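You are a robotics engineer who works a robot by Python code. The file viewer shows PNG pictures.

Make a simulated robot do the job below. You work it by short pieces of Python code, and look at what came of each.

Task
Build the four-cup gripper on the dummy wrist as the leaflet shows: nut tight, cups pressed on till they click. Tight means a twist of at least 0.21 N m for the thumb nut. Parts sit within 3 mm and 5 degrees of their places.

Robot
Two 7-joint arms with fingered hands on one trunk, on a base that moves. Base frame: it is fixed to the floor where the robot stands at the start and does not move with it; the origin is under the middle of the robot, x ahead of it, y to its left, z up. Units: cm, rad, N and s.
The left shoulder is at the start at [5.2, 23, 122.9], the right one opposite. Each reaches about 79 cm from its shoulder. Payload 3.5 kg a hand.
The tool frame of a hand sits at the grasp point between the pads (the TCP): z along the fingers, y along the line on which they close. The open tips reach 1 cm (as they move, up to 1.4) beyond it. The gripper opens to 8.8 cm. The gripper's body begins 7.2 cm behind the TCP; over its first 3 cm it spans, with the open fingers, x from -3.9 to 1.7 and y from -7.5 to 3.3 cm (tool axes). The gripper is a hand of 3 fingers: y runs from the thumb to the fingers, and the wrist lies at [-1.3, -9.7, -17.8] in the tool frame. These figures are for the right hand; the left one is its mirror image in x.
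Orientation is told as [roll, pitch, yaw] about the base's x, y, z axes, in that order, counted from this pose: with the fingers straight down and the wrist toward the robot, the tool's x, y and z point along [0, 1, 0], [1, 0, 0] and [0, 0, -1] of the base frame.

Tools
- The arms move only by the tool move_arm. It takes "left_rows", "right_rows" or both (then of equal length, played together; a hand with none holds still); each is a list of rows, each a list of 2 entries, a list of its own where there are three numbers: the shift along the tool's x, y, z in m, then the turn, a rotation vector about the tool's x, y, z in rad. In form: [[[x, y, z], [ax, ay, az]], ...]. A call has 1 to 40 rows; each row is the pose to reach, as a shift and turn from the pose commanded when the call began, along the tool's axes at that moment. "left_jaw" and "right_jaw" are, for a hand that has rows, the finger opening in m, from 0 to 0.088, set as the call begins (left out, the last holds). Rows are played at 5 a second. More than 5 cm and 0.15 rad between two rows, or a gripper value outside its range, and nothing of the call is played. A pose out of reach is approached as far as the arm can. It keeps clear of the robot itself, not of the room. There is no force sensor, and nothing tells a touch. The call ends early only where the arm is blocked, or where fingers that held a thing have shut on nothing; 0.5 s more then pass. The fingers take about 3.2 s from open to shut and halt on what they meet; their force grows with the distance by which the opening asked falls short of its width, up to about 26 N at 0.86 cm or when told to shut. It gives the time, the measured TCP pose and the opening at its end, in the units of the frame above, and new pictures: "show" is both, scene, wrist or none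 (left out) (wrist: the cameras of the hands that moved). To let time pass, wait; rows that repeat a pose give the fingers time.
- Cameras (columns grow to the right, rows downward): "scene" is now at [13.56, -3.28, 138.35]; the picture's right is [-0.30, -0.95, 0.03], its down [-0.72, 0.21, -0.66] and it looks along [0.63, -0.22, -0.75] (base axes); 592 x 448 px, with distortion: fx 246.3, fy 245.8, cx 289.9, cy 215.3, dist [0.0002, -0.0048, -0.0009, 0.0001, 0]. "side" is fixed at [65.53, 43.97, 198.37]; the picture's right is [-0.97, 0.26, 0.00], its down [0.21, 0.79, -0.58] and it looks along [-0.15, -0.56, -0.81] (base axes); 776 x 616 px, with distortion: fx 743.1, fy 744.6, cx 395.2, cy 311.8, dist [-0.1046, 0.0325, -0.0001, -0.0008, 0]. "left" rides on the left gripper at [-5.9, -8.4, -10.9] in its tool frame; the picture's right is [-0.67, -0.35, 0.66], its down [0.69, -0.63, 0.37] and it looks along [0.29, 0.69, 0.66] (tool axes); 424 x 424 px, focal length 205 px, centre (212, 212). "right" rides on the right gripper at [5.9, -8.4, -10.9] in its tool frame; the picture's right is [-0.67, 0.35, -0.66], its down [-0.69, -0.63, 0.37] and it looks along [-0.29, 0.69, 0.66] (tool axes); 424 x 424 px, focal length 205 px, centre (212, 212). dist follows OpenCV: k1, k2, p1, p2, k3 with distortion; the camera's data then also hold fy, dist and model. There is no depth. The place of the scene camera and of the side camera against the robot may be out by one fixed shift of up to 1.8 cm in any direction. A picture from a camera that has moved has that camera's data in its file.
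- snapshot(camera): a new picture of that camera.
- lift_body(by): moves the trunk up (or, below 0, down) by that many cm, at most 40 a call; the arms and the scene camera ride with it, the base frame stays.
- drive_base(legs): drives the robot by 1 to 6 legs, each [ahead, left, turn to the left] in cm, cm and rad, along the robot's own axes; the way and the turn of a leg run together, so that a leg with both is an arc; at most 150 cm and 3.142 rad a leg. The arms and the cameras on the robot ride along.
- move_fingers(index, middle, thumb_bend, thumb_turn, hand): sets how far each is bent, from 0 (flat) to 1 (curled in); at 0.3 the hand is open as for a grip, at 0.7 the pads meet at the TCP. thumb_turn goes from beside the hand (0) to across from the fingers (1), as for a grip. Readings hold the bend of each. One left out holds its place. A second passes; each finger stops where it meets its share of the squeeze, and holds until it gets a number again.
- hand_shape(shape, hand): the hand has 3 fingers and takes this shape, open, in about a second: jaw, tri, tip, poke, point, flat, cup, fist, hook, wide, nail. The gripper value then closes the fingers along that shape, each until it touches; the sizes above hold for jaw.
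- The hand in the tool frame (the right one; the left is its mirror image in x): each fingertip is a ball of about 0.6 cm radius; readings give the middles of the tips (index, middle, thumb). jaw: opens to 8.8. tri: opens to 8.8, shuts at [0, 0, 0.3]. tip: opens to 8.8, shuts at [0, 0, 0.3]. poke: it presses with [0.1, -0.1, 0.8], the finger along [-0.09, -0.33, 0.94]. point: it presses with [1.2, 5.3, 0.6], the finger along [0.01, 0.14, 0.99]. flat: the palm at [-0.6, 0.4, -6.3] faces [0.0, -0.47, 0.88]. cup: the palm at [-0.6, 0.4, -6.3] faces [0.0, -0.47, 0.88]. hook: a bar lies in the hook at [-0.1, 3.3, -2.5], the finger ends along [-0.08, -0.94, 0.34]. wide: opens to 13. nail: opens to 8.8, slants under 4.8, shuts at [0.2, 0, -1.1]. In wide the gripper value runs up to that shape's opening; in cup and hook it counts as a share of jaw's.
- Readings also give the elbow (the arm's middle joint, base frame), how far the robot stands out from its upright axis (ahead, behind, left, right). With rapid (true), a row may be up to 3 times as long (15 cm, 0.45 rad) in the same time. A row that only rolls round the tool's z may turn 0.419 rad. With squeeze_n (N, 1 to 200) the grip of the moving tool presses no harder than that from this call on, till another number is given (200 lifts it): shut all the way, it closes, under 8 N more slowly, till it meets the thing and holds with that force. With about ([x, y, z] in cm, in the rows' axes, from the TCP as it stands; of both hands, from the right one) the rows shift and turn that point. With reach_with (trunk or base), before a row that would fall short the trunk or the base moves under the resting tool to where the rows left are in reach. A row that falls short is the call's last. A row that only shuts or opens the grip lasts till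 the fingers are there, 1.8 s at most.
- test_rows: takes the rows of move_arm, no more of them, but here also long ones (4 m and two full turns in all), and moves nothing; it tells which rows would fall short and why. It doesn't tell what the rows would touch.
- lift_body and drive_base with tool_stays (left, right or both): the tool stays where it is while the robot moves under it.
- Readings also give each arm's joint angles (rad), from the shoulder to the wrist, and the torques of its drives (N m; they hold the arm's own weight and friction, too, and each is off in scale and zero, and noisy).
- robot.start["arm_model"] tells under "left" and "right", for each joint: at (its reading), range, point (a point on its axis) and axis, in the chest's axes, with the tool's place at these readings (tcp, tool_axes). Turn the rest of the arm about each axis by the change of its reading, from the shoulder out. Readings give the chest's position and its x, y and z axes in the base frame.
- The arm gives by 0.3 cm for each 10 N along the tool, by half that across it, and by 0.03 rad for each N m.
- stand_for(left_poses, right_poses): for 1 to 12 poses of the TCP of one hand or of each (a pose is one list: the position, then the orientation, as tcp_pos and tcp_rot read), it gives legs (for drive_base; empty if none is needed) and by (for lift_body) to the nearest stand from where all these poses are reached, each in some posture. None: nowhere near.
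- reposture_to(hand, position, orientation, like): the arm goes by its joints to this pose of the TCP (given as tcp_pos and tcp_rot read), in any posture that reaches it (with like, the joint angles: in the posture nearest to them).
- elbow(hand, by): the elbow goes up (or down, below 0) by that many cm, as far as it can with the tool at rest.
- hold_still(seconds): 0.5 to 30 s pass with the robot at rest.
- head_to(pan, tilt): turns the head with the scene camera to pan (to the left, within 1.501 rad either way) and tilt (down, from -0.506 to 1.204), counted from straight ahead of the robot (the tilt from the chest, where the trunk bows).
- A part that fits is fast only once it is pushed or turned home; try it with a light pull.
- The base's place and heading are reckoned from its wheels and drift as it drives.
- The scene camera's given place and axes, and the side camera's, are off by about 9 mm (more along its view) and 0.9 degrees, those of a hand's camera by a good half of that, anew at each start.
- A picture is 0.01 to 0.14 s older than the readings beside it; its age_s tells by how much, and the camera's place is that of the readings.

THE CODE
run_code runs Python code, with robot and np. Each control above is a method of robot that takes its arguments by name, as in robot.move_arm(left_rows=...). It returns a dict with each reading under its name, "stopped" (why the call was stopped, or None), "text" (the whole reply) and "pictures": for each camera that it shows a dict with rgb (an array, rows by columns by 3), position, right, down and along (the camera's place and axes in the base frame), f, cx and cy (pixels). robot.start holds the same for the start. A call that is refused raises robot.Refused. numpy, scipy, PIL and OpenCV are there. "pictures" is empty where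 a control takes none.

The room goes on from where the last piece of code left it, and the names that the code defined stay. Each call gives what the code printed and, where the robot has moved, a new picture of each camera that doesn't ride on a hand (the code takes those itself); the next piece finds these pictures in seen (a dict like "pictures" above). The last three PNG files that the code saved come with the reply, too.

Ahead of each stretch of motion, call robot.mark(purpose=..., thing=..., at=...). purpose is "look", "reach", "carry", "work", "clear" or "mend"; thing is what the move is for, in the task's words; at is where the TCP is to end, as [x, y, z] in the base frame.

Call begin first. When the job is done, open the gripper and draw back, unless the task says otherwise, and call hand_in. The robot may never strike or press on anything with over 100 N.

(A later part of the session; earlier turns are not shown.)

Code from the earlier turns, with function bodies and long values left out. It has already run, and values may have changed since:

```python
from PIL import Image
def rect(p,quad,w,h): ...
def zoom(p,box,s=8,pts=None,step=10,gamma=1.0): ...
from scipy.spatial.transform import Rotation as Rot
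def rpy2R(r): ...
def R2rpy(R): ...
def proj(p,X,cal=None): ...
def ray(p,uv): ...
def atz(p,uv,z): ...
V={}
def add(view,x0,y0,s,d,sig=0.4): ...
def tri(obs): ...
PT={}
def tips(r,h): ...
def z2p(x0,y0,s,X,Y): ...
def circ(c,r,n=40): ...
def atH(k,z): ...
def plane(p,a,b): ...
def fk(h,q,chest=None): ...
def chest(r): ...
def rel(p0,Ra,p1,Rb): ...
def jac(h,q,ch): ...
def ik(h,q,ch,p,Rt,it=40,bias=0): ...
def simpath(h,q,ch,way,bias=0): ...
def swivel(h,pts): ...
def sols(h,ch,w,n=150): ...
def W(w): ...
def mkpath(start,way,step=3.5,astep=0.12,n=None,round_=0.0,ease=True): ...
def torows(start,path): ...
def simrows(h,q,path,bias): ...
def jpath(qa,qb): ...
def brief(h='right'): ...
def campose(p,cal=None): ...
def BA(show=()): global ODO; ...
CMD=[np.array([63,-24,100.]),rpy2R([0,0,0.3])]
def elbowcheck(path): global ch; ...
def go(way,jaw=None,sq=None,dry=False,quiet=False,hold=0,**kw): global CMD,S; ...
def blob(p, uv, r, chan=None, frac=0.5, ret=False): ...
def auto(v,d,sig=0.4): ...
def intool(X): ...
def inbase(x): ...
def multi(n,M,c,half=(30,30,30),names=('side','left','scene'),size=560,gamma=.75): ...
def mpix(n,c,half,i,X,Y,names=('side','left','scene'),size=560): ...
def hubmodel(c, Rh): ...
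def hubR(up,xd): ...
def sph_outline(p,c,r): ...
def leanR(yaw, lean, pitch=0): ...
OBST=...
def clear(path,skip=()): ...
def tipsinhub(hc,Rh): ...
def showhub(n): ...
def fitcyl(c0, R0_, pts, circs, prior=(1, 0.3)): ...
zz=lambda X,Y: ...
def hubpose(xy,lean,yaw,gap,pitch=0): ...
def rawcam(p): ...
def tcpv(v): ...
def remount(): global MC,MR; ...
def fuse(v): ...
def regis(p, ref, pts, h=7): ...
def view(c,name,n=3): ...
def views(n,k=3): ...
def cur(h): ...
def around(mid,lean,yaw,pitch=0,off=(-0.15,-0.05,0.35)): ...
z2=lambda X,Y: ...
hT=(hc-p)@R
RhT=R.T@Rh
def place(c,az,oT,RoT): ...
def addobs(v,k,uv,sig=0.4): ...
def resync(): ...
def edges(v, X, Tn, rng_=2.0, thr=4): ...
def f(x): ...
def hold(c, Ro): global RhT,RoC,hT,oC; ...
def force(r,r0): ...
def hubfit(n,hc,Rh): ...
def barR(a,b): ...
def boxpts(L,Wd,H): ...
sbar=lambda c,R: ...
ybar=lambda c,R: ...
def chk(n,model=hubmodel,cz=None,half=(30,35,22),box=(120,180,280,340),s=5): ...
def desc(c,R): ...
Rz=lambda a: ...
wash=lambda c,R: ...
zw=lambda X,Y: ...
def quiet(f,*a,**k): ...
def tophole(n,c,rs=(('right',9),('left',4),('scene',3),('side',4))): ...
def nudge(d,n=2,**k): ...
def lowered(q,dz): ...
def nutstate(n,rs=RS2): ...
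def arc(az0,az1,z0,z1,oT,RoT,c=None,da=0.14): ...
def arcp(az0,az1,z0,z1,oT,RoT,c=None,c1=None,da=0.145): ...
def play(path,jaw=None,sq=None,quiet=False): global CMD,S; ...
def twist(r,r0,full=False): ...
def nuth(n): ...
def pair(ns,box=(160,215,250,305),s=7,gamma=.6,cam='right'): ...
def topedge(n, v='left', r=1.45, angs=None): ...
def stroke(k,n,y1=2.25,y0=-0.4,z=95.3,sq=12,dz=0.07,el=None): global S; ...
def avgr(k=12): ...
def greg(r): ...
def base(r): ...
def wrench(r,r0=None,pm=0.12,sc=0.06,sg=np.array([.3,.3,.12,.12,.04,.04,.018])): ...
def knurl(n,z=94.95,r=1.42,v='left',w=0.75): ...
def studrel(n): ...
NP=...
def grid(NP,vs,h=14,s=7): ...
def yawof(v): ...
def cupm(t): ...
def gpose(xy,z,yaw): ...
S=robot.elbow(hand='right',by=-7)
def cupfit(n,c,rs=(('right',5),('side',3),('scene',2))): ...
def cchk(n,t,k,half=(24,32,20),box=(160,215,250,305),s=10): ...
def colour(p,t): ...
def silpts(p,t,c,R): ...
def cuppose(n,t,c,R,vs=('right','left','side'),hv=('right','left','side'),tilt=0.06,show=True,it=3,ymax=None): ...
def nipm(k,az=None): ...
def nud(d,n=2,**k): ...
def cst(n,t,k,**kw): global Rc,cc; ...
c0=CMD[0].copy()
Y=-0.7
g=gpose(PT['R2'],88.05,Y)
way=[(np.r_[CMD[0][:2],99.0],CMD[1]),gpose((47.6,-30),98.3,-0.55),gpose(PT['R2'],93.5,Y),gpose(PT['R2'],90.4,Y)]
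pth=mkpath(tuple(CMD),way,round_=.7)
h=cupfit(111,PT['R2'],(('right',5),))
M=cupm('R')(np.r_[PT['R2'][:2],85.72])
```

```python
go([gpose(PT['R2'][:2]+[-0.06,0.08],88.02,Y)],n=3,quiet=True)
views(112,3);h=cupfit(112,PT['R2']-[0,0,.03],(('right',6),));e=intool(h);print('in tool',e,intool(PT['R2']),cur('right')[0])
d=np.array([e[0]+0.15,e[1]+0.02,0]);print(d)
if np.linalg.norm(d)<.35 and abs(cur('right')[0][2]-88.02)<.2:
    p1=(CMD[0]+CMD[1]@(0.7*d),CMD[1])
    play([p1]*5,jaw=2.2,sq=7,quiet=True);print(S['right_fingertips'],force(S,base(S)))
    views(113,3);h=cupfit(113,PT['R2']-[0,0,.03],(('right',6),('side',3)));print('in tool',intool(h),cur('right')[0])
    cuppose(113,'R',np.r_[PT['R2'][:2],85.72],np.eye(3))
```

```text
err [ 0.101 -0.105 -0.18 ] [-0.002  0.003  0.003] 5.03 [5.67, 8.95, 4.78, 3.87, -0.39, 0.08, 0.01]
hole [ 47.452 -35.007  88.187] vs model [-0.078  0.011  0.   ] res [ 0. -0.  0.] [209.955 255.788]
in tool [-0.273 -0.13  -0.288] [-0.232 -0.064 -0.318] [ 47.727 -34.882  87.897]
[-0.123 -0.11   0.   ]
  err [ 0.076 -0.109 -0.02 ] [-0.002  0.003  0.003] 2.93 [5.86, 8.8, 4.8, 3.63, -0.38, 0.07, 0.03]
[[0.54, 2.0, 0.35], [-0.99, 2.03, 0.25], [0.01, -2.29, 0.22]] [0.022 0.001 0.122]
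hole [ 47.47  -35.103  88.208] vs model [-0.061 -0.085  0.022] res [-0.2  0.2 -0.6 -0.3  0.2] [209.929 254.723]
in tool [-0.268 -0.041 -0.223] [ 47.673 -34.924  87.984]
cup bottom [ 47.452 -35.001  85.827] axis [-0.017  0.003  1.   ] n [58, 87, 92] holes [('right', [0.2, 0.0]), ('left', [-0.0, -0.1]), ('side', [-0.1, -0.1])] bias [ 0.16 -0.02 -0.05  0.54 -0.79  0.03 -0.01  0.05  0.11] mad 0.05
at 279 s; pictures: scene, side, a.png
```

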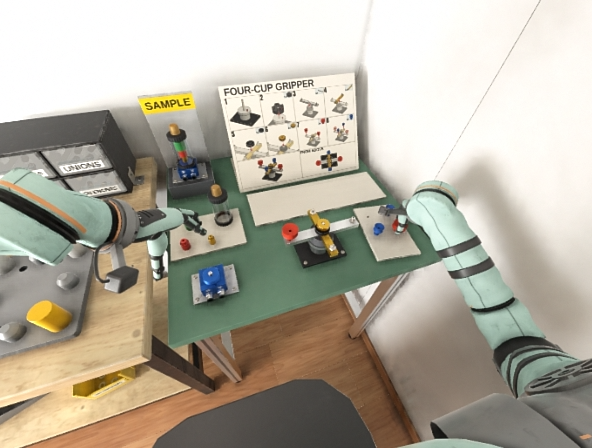

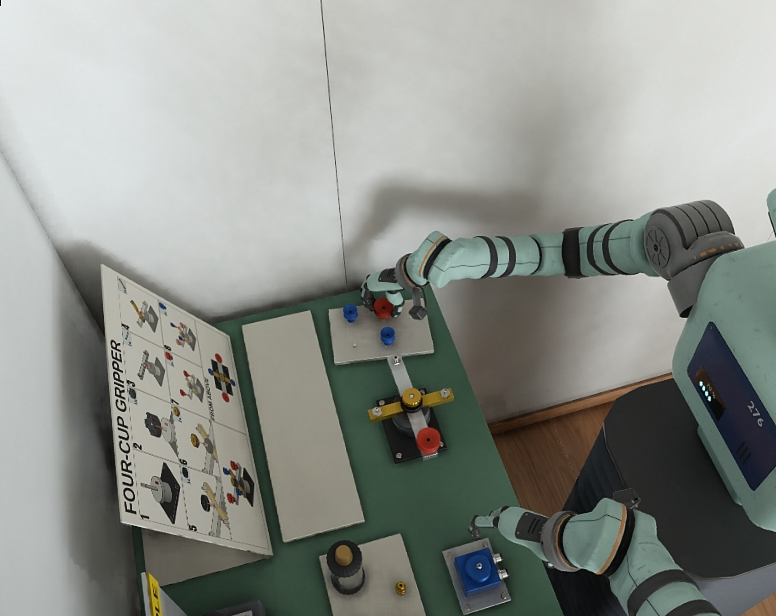

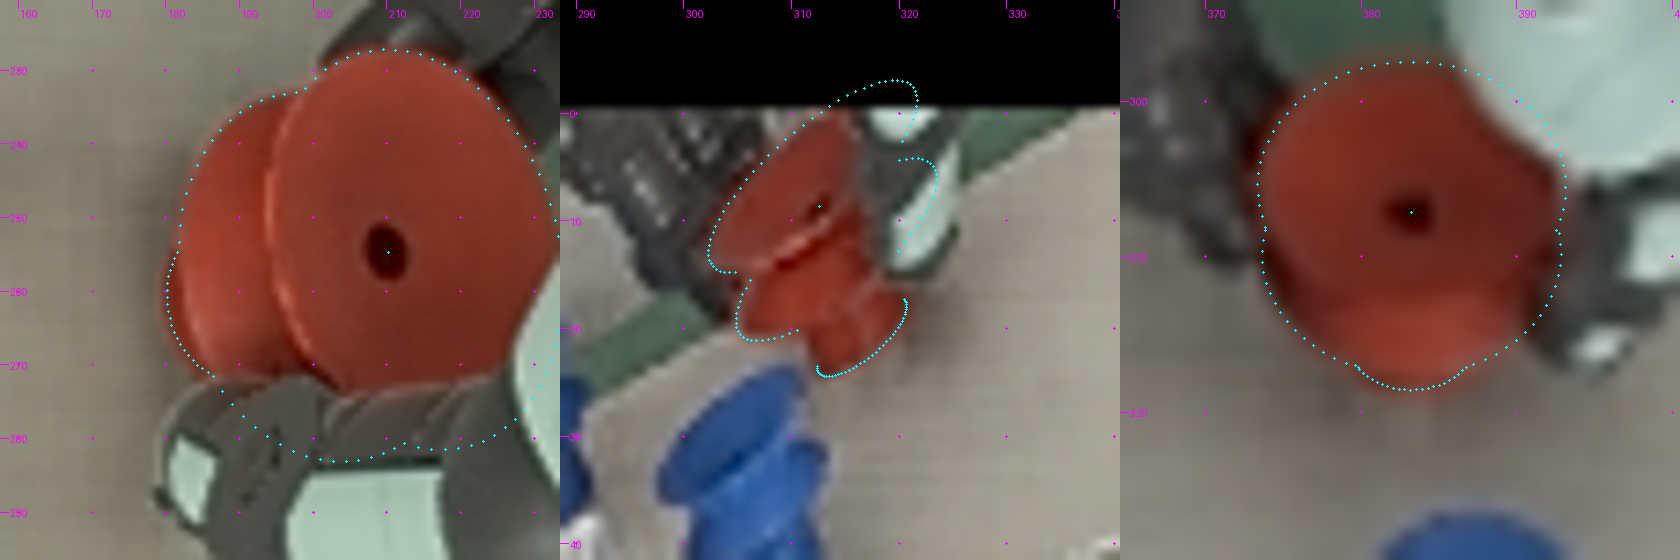

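```python
for k in('sA','yA','yB'):
    for v,r in(('side111',2),('side113',2),('left111',2),('left113',2)):
        u=proj(V[v],NP[k]);print(k,v,np.round(blob(V[v],u,r)-u,2))
grid({k:NP[k] for k in('sA','yA','yB')},['side111','side113','left111','left113','scene111'],h=14,s=10).save('c.png')
hold(np.r_[47.49,-35.04,85.75],np.eye(3));print(hT,oC);u0=blob(V['right113'],[210,254.7],6)
AZ=0.6
tgt=place([*NP['sA'][:2],94.9],AZ,hT,RhT)
way=[(CMD[0]+[0,0,6.5],CMD[1]),place([48.1,-28.5,96.0],0.3,hT,RhT),place([48.8,-22,96.2],AZ,hT,RhT),tgt]
st0=[(CMD[0]+[0,0,z],CMD[1]) for z in(.3,.9)]
pth=st0+mkpath(st0[-1],way,step=2.6,round_=.8);elbowcheck(pth);clear(pth,('R2',));print(np.round([p+R@hT for p,R in pth],1))
t=robot.test_rows(right_rows=torows(CMD,pth))['text'].split('\n')[0];assert t.startswith('every')
robot.mark(purpose='carry',thing='red cup',at=[float(v) for v in place([*NP['sA'][:2],93.25],AZ,hT,RhT)[0]])
play(pth);cst(114,'R','sA')
```

```text
sA side111 [-0.23  0.22]
sA side113 [-0.22  0.21]
sA left111 [0.03 0.23]
sA left113 [0.09 0.39]
yA side111 [-0.35 -0.03]
yA side113 [-0.34 -0.04]
yA left111 [0.9  0.53]
yA left113 [1.04 0.51]
yB side111 [0.1  0.13]
yB side113 [0.1  0.11]
yB left111 [0.17 0.5 ]
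yB left113 [0.19 0.52]
[-0.195 -0.064  2.235] [-0.179  0.158  2.27 ]
elbow y min -32.4 (worst -42.3) wrist y -29.5 elbow z 96.8 swivel end 36 err 0.000 q [ 0.34  0.65  0.04  2.17  1.25 -2.15  1.21]
{'B1': (3.1, 11), 'B2': (2.0, 9)}
[[ 47.3 -34.9  86.1]
 [ 47.3 -34.9  86.7]
 [ 47.3 -34.9  88.2]
 [ 47.3 -34.9  89.8]
 [ 47.3 -34.6  91.6]
 [ 47.5 -33.5  93.1]
 [ 47.7 -31.5  94.3]
 [ 48.  -29.4  95.4]
 [ 48.2 -27.2  96. ]
 [ 48.5 -25.   96.1]
 [ 48.7 -23.2  96.1]
 [ 48.8 -21.7  95.8]
 [ 48.9 -20.5  94.9]]
stopped None | t 282.4 pos [49.19, -20.39, 96.91] rot [-0.008, 0.006, -0.097] open 2.77 tips [[0.55, 1.89, 0.38], [-0.95, 1.96, 0.29], [-0.06, -2.26, 0.28]]
  q [0.347, 0.668, 0.033, 2.176, 1.264, -2.149, 1.232] tau [7.6, 7.17, 4.79, 2.5, -0.21, 0.19, 0.0] elbow [18.68, -30.73, 97.9] chest [3.74, 11.18, 120.14] out [50.3, 25.1, 45.8, 49.4]
  !! right joints allow a turn about the tool's z of: [0.524, -2.443]
  err [ 0.192 -0.097 -0.224] [-0.003  0.005  0.   ] 2.77 
cup bottom [ 49.057 -20.602  94.774] axis [0.017 0.008 1.   ] n [58, 112, 94] holes [('right', [0.2, -0.2]), ('left', [1.0, -0.6]), ('side', [0.0, -0.0])] bias [ 0.46 -0.03  0.01 -0.25  0.35 -0.1   0.01  0.24 -0.02] mad 0.05
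rel nipple [ 0.144 -0.111  0.506] by tcp [ 0.193 -0.071  0.455] in-hand [-0.457  0.658]
at 282 s; pictures: scene, side, c.png, a.png
```

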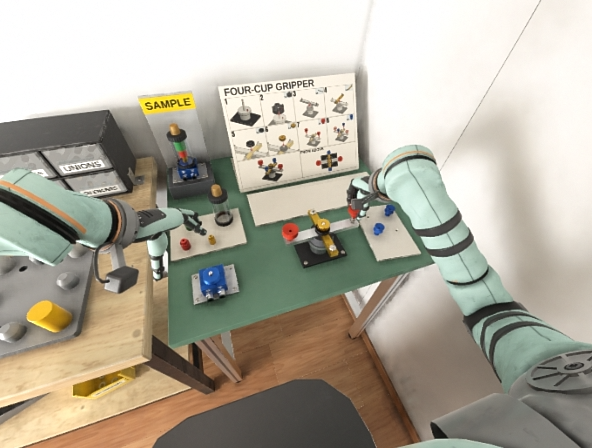

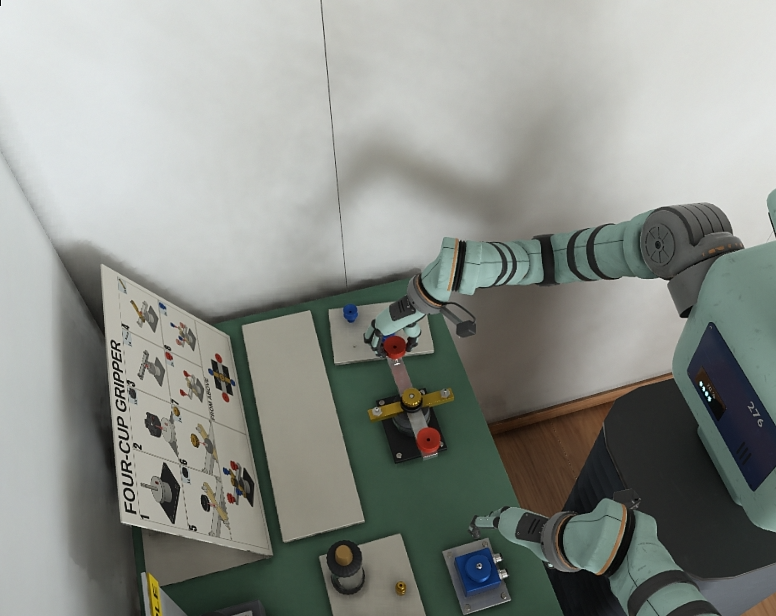

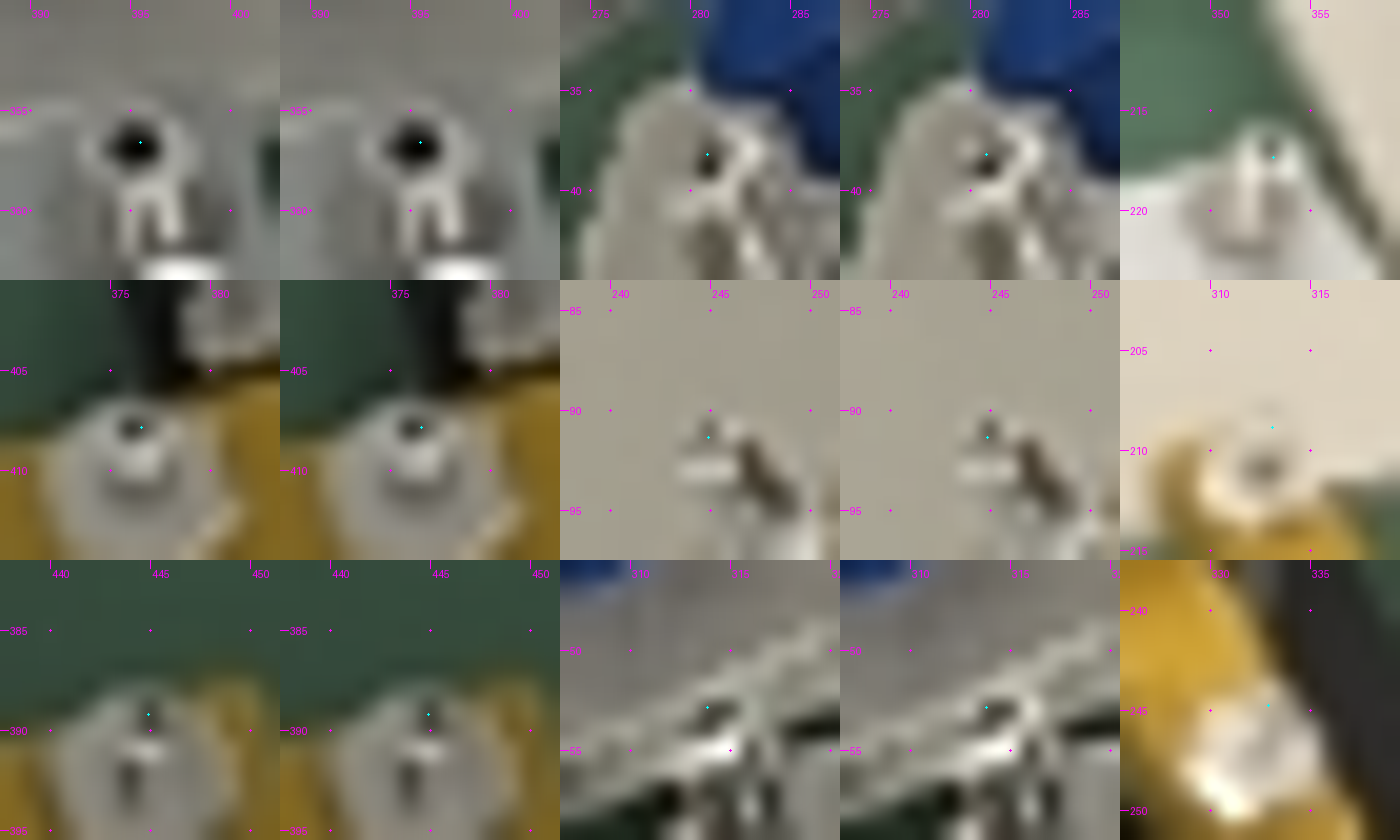

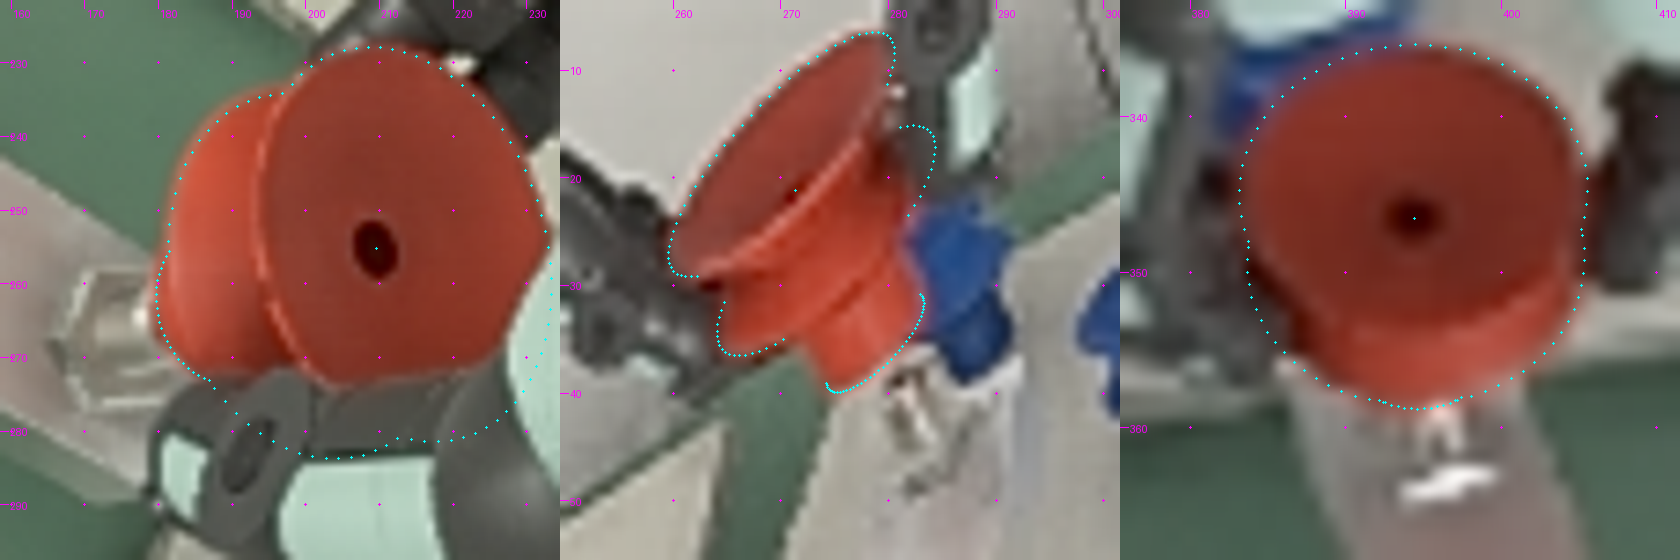

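```python
NP['sA']=NP['sA']+[0.025,0.01,-0.05];NP['yA']=NP['yA']+[0.03,-0.01,0];NP['yB']=NP['yB']+[0,0,-0.04]
hold(cc,Rot.from_rotvec([0,0,AZ]).as_matrix())
nud([-0.08,0.09,-0.5]);cst(115,'R','sA',hv=('right','side'))
```

```text
err [ 0.192 -0.027 -0.084] [ 0.001  0.004 -0.002] 2.77 [7.24, 6.81, 4.55, 2.58, -0.39, 0.18, 0.0]
  F on hand [-1.2  0.1  0.8] tips [[0.55, 1.89, 0.38], [-0.95, 1.96, 0.29], [-0.06, -2.26, 0.28]] cmd z 96.63 tcp [49.11, -20.23, 96.55]
cup bottom [ 48.919 -20.562  94.304] axis [0.016 0.01  1.   ] n [50, 113, 94] holes [('right', [0.1, -0.1]), ('side', [0.0, -0.0])] bias [ 0.57 -0.01  0.04  0.59 -0.13 -0.03  0.02  0.26 -0.02] mad 0.05
rel nipple [-0.018 -0.081  0.086] by tcp [-0.025 -0.042  0.205] in-hand [-0.434  0.666]
at 283 s; pictures: scene, side, a.png
```

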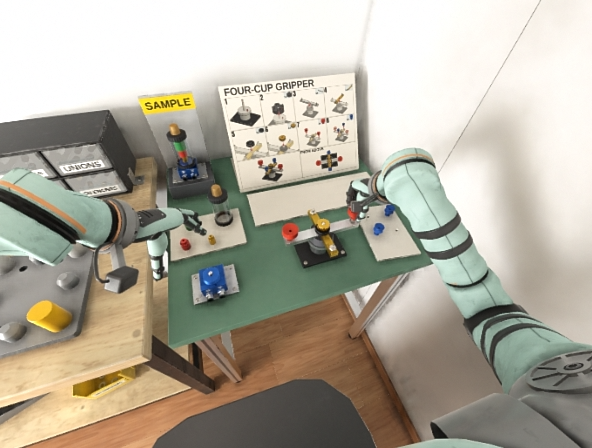

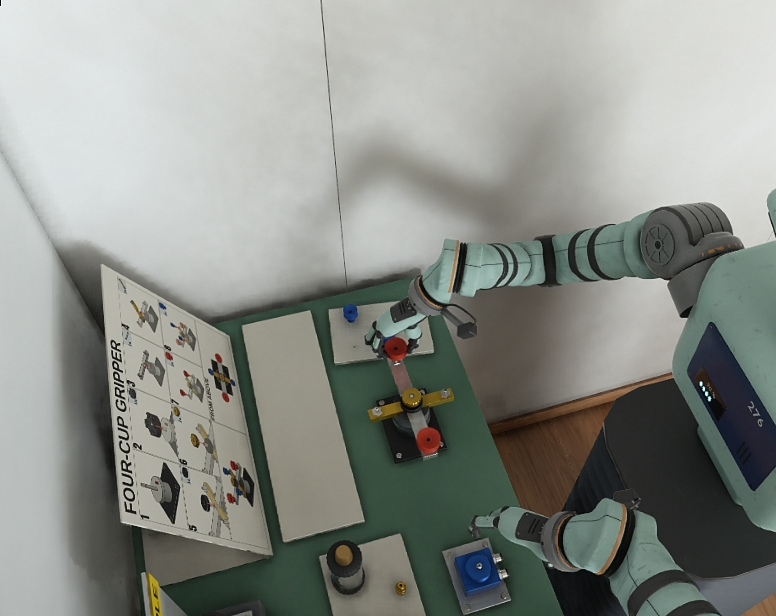

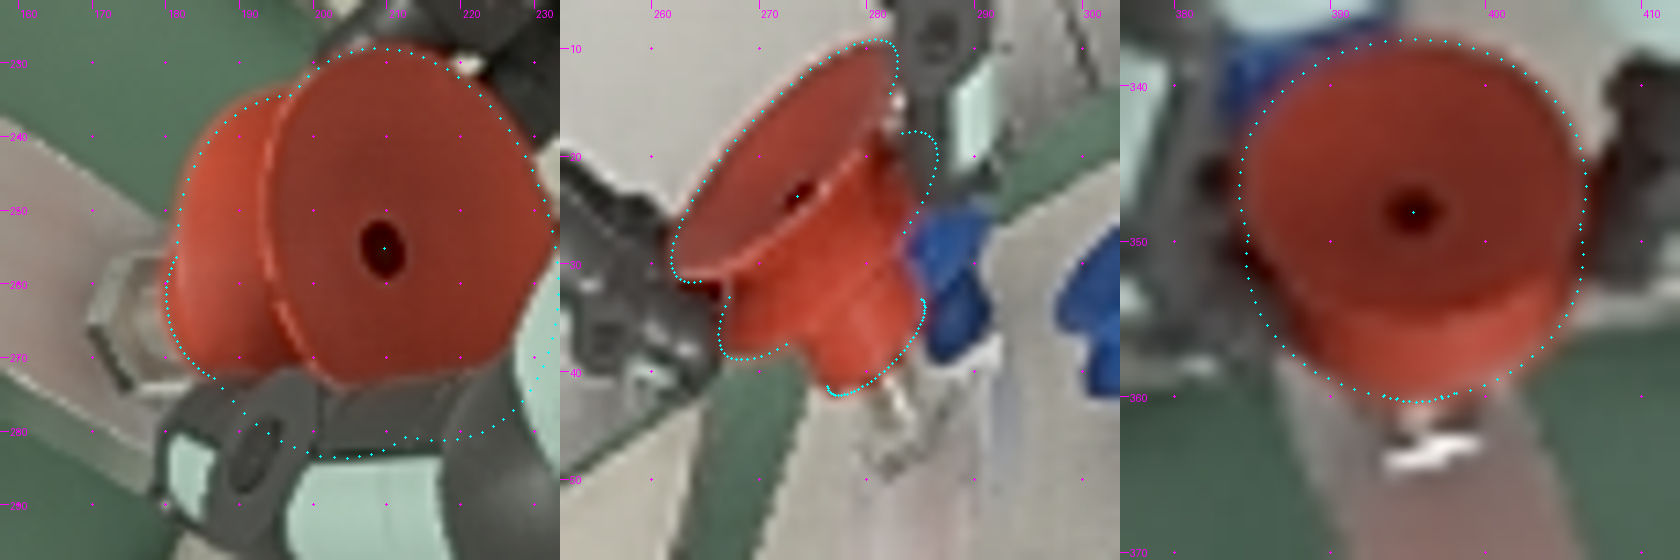

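```python
hold(cc,Rot.from_rotvec([0,0,AZ]).as_matrix())
c0=CMD[0]+np.array([0.0,0.05,0])
play([(c0+[0,0,-z],CMD[1]) for z in(.1,.35,.6)],quiet=True);print(np.round(force(S,base(S)),1),S['right_fingertips']);cst(116,'R','sA',hv=('right','side'))
```

```text
err [ 0.102 -0.137 -0.024] [ 0.001  0.004 -0.002] 2.77 [7.19, 6.8, 4.45, 3.02, -0.29, 0.18, 0.0]
[-0.  -0.2 -0. ] [[0.55, 1.89, 0.38], [-0.95, 1.96, 0.29], [-0.06, -2.26, 0.28]]
cup bottom [ 48.901 -20.536  93.769] axis [0.019 0.006 1.   ] n [46, 112, 86] holes [('right', [0.2, -0.1]), ('side', [-0.1, -0.0])] bias [ 0.62 -0.03 -0.03  0.82 -0.1  -0.03  0.04  0.31 -0.01] mad 0.05
rel nipple [-0.036 -0.055 -0.449] by tcp [-0.017 -0.083 -0.448] in-hand [-0.45  0.65]
at 284 s; pictures: scene, side, a.png
```

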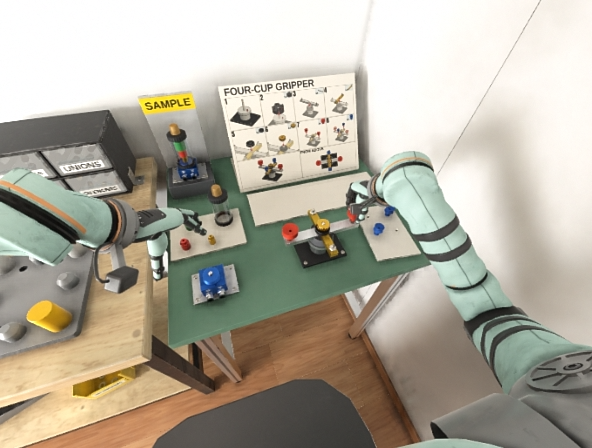

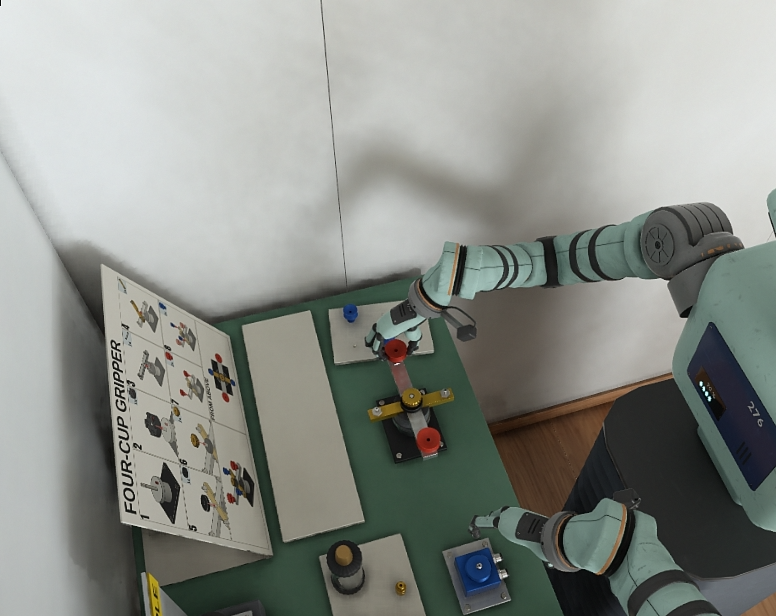

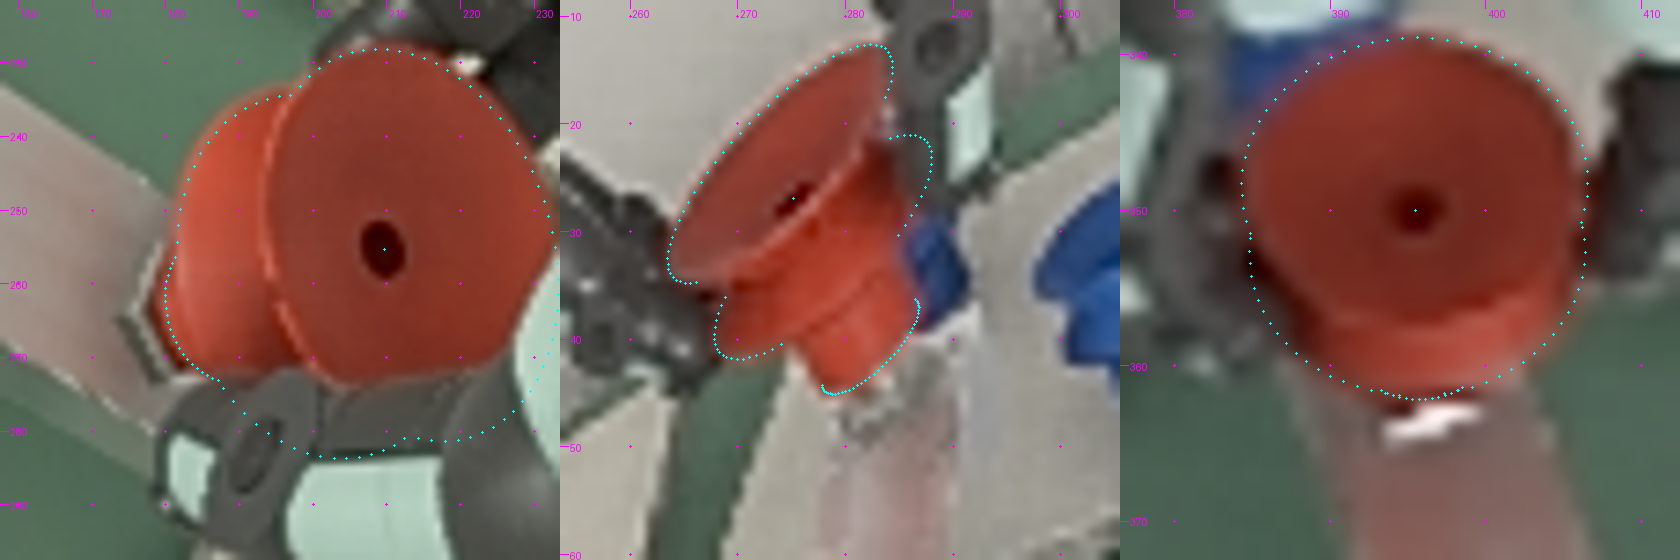

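```python
c0=CMD[0]+np.array([0.0,0.03,0]);ZN=c0[2]-0.55
robot.mark(purpose='work',thing='red cup',at=[float(v) for v in c0-[0,0,1.3]])
play([(c0+[0,0,-z],CMD[1]) for z in(.25,.55,.85,1.1,1.3)],jaw=1.9,sq=15,quiet=True);print(np.round(force(S,base(S)),1),S['right_fingertips']);cst(117,'R','sA',hv=('right','side'))
```

```text
err [ 0.042 -0.087  0.606] [-0.002 -0.005 -0.003] 2.77 [1.96, 4.51, 0.59, -0.48, 0.56, -0.2, -0.07]
[-0.3 -1.8 15.2] [[0.51, 1.91, 0.22], [-0.91, 1.97, 0.31], [-0.11, -2.17, 0.19]]
cup bottom [ 48.934 -20.612  93.147] axis [0.004 0.039 0.999] n [34, 115, 71] holes [('right', [0.0, -0.1]), ('side', [0.0, 0.0])] bias [ 0.53 -0.17 -0.02 -0.11  0.21 -0.08  0.03  0.23 -0.14] mad 0.05
rel nipple [-0.004 -0.13  -1.071] by tcp [-0.114  0.037 -1.273] in-hand [ 2.303 -0.114]
at 285 s; pictures: scene, side, a.png
```

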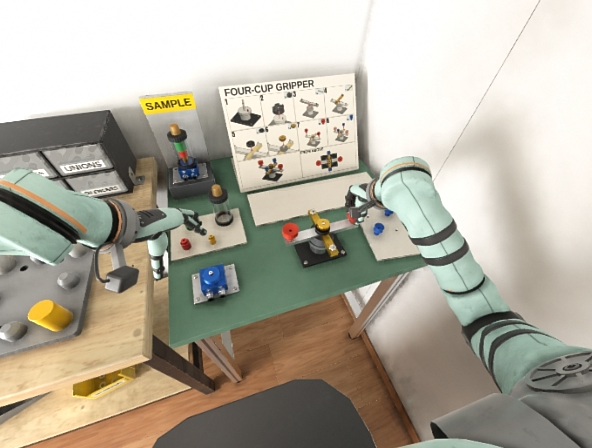

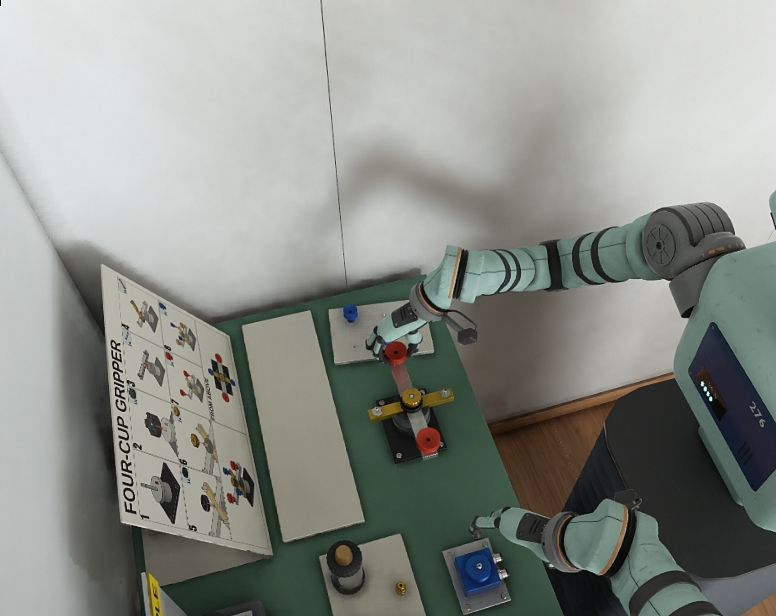

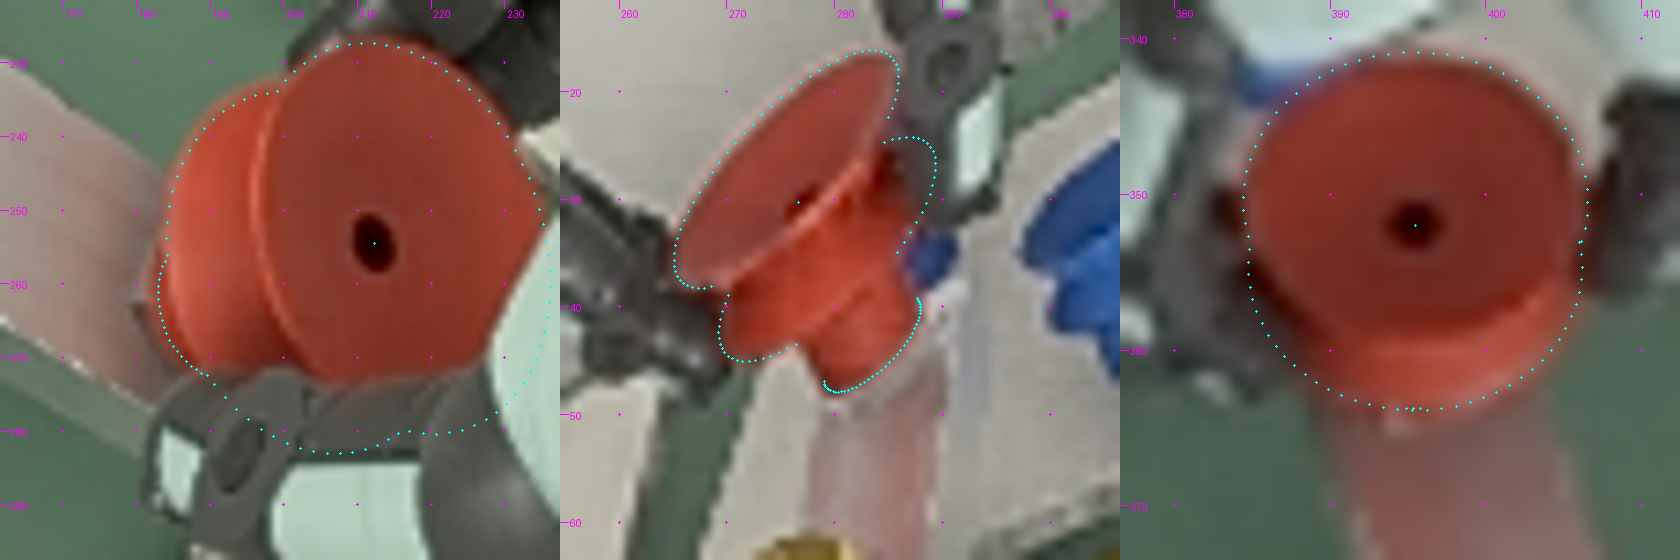

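```python
c0=CMD[0].copy();print(ZN)
robot.mark(purpose='work',thing='red cup',at=[float(c0[0]),float(c0[1]),float(ZN+.22)])
play([(np.r_[c0[:2],z],CMD[1]) for z in(ZN-.35,ZN,ZN+.22)],quiet=True);print(np.round(force(S,base(S)),1),S['right_fingertips']);cst(118,'R','sA',hv=('right','side'))
pair((116,117,118),(258,10,300,55),13,.8,'left').save('b.png')
```

```text
95.4838956279189
  err [ 0.052 -0.137 -0.374] [-0.     0.002  0.003] 2.71 [9.26, 7.4, 5.24, 4.71, -0.08, 0.6, 0.18]
[ 1.  -2.  -5.8] [[0.51, 1.91, 0.22], [-0.91, 1.95, 0.37], [0.03, -2.2, 0.15]]
cup bottom [ 48.913 -20.627  93.226] axis [-0.004  0.037  0.999] n [38, 115, 71] holes [('right', [0.1, -0.1]), ('side', [0.1, -0.0])] bias [ 0.43 -0.12 -0.02  0.28  0.71 -0.06 -0.02  0.06  0.2 ] mad 0.05
rel nipple [-0.024 -0.146 -0.992] by tcp [-0.094 -0.101 -1.1  ] in-hand [0.245 0.618]
at 286 s; pictures: scene, side, a.png, b.png
```

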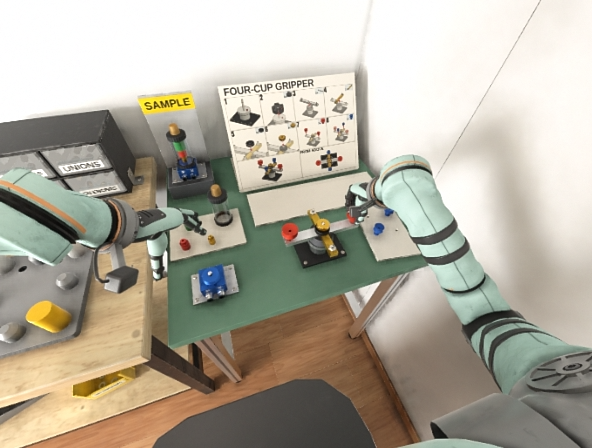

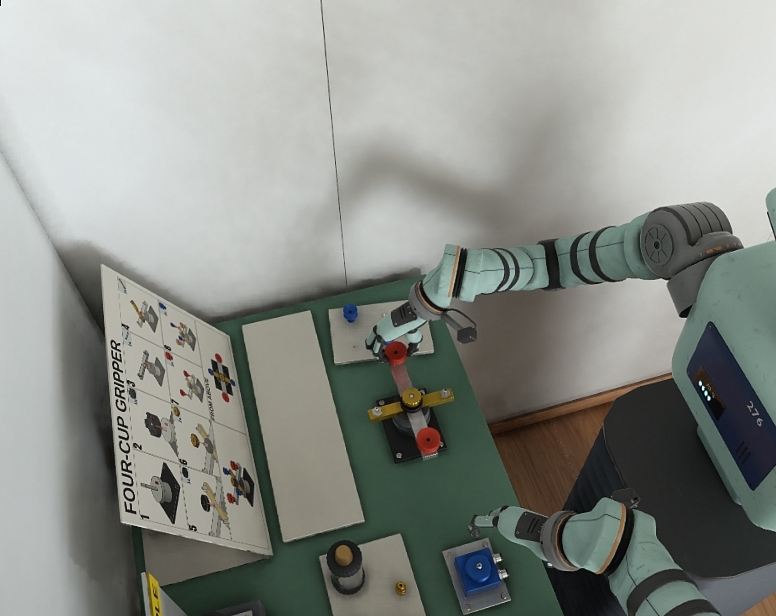

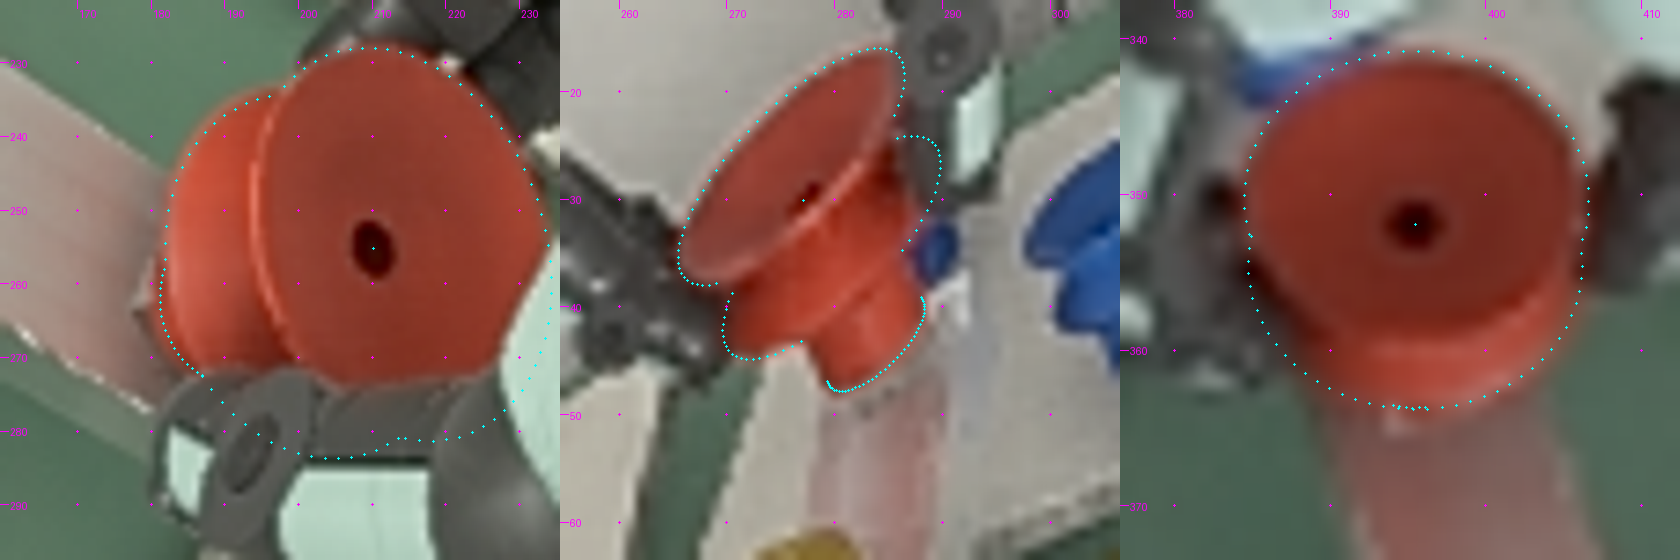

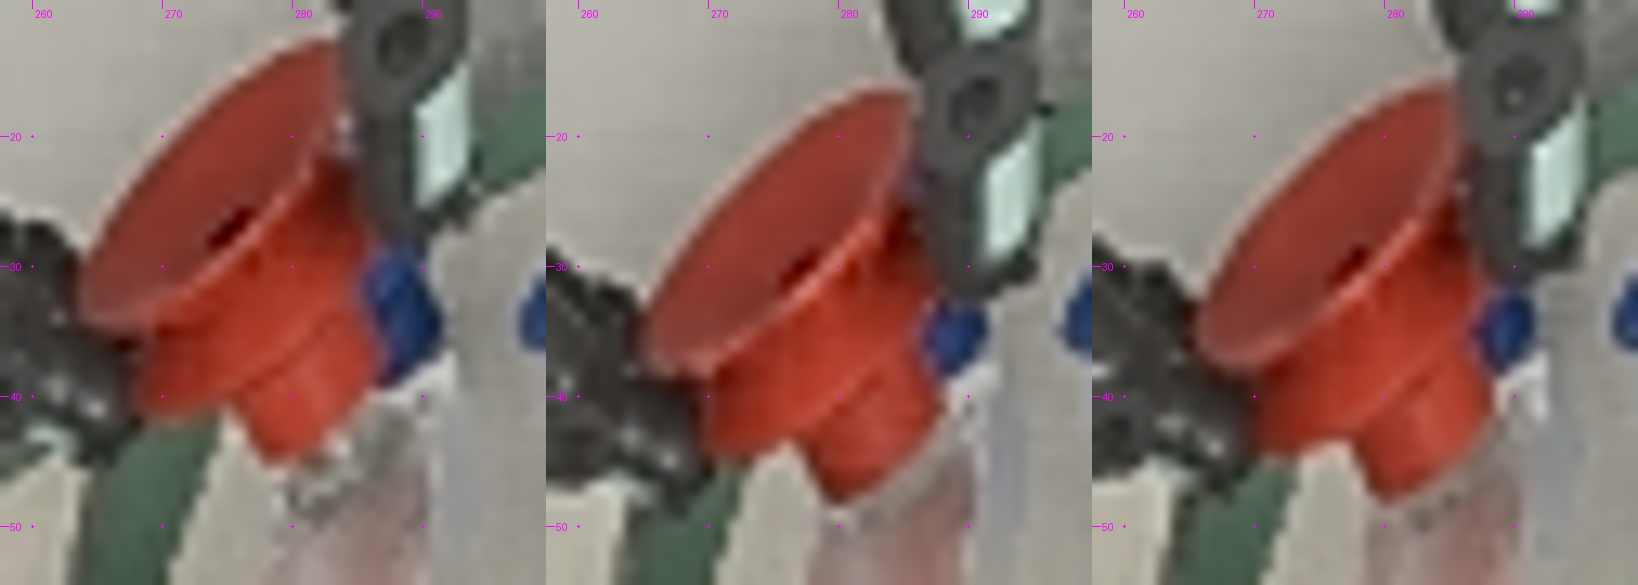

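```python
OBST.pop('R2');OBST['sA']=(*NP['sA'][:2],96.25,1.8)
Y=0.2
g=gpose(PT['B1'],88.0,Y)
w0=(CMD[0]+CMD[1]@[-3.6,0,-.4],CMD[1])
way=[w0,gpose(PT['B1'][:2]+[0,.5],94.0,Y),gpose(PT['B1'],90.4,Y)]
pth=mkpath(tuple(CMD),way,round_=.7,step=2.6);clear(pth[1:]+[g]);print(np.round([p for p,R in pth],1));go(way,dry=True,round_=.7,step=2.6)
robot.mark(purpose='clear',thing='red cup',at=[float(v) for v in w0[0]])
play([tuple(CMD)],jaw=4.9,quiet=True)
views(119,3);cuppose(119,'R',np.r_[NP['sA'][:2],93.2],np.eye(3),ymax=278,hv=('right','side'))
robot.mark(purpose='reach',thing='blue cup',at=[float(v) for v in g[0]])
go(way,round_=.7,step=2.6)
views(120,3)
h=cupfit(120,PT['B1'],(('right',4),));print('in tool',intool(h),intool(PT['B1']))
cuppose(120,'R',np.r_[NP['sA'][:2],93.2],np.eye(3),vs=('left','side','scene'),hv=('side','scene'))
M=cupm('B')(np.r_[PT['B1'][:2],85.72])
zoom(V['right120'],(140,180,280,320),7,proj(V['right120'],M),gamma=.8).save('b.png')
Image.fromarray(V['right120']['rgb']).resize((848,848)).save('c.png')
```

```text
{'tray': (3.3, 11), 'B1': (2.5, 11), 'sA': (3.1, 11)}
[[ 48.8 -21.6  95.9]
 [ 48.6 -23.4  95.9]
 [ 48.4 -25.2  95.5]
 [ 48.3 -26.9  94.7]
 [ 48.2 -28.2  93.5]
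 [ 48.1 -28.6  91.9]
 [ 48.1 -28.8  90.4]]
elbow y min -33.1 (worst -42.7) wrist y -32.0 elbow z 96.7 swivel end 37 err 0.000 q [ 0.14  0.66  0.26  1.93  1.31 -1.7   0.4 ]
7 every row is in reach
  err [ 0.052 -0.007 -0.174] [-0.002  0.002  0.001] 4.83 [7.09, 6.94, 4.35, 2.89, -0.3, 0.11, 0.02]
cup bottom [ 48.956 -20.607  93.19 ] axis [-0.018  0.037  0.999] n [41, 129, 72] holes [('right', [0.1, -0.1]), ('side', [0.1, 0.0])] bias [ 0.28 -0.15 -0.01 -0.59  0.21 -0.06 -0.02  0.04  0.01] mad 0.04
stopped None | t 289.7 pos [48.27, -28.91, 90.17] rot [0.0, 0.005, 0.199] open 4.89 tips [[0.51, 2.95, 0.35], [-0.99, 3.09, 0.31], [0.0, -3.2, 0.23]]
  q [0.141, 0.665, 0.264, 1.927, 1.314, -1.705, 0.401] tau [6.13, 8.69, 4.59, 3.73, -0.13, 0.23, 0.06] elbow [12.6, -31.87, 96.67] chest [3.63, 11.04, 120.07] out [50.3, 25.1, 45.7, 50.3]
  !! right joints allow a turn about the tool's z of: [3.142, -4.538]
  err [ 0.121 -0.068 -0.23 ] [-0.001  0.005 -0.001] 4.89 
hole [ 48.139 -29.04   88.25 ] vs model [-0.05  -0.002  0.   ] res [0. 0. 0.] [188.717 261.179]
in tool [-0.097 -0.146  1.997] [-0.105 -0.097  1.997]
cup bottom [ 48.964 -20.648  93.227] axis [-0.025  0.064  0.998] n [129, 72, 86] holes [('side', [0.0, 0.0]), ('scene', [-0.0, -0.0])] bias [-0.11  0.04 -0.09  0.05 -0.03 -0.04  0.02 -0.14 -0.13] mad 0.03
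at 290 s; pictures: scene, side, a.png, b.png, c.png
```

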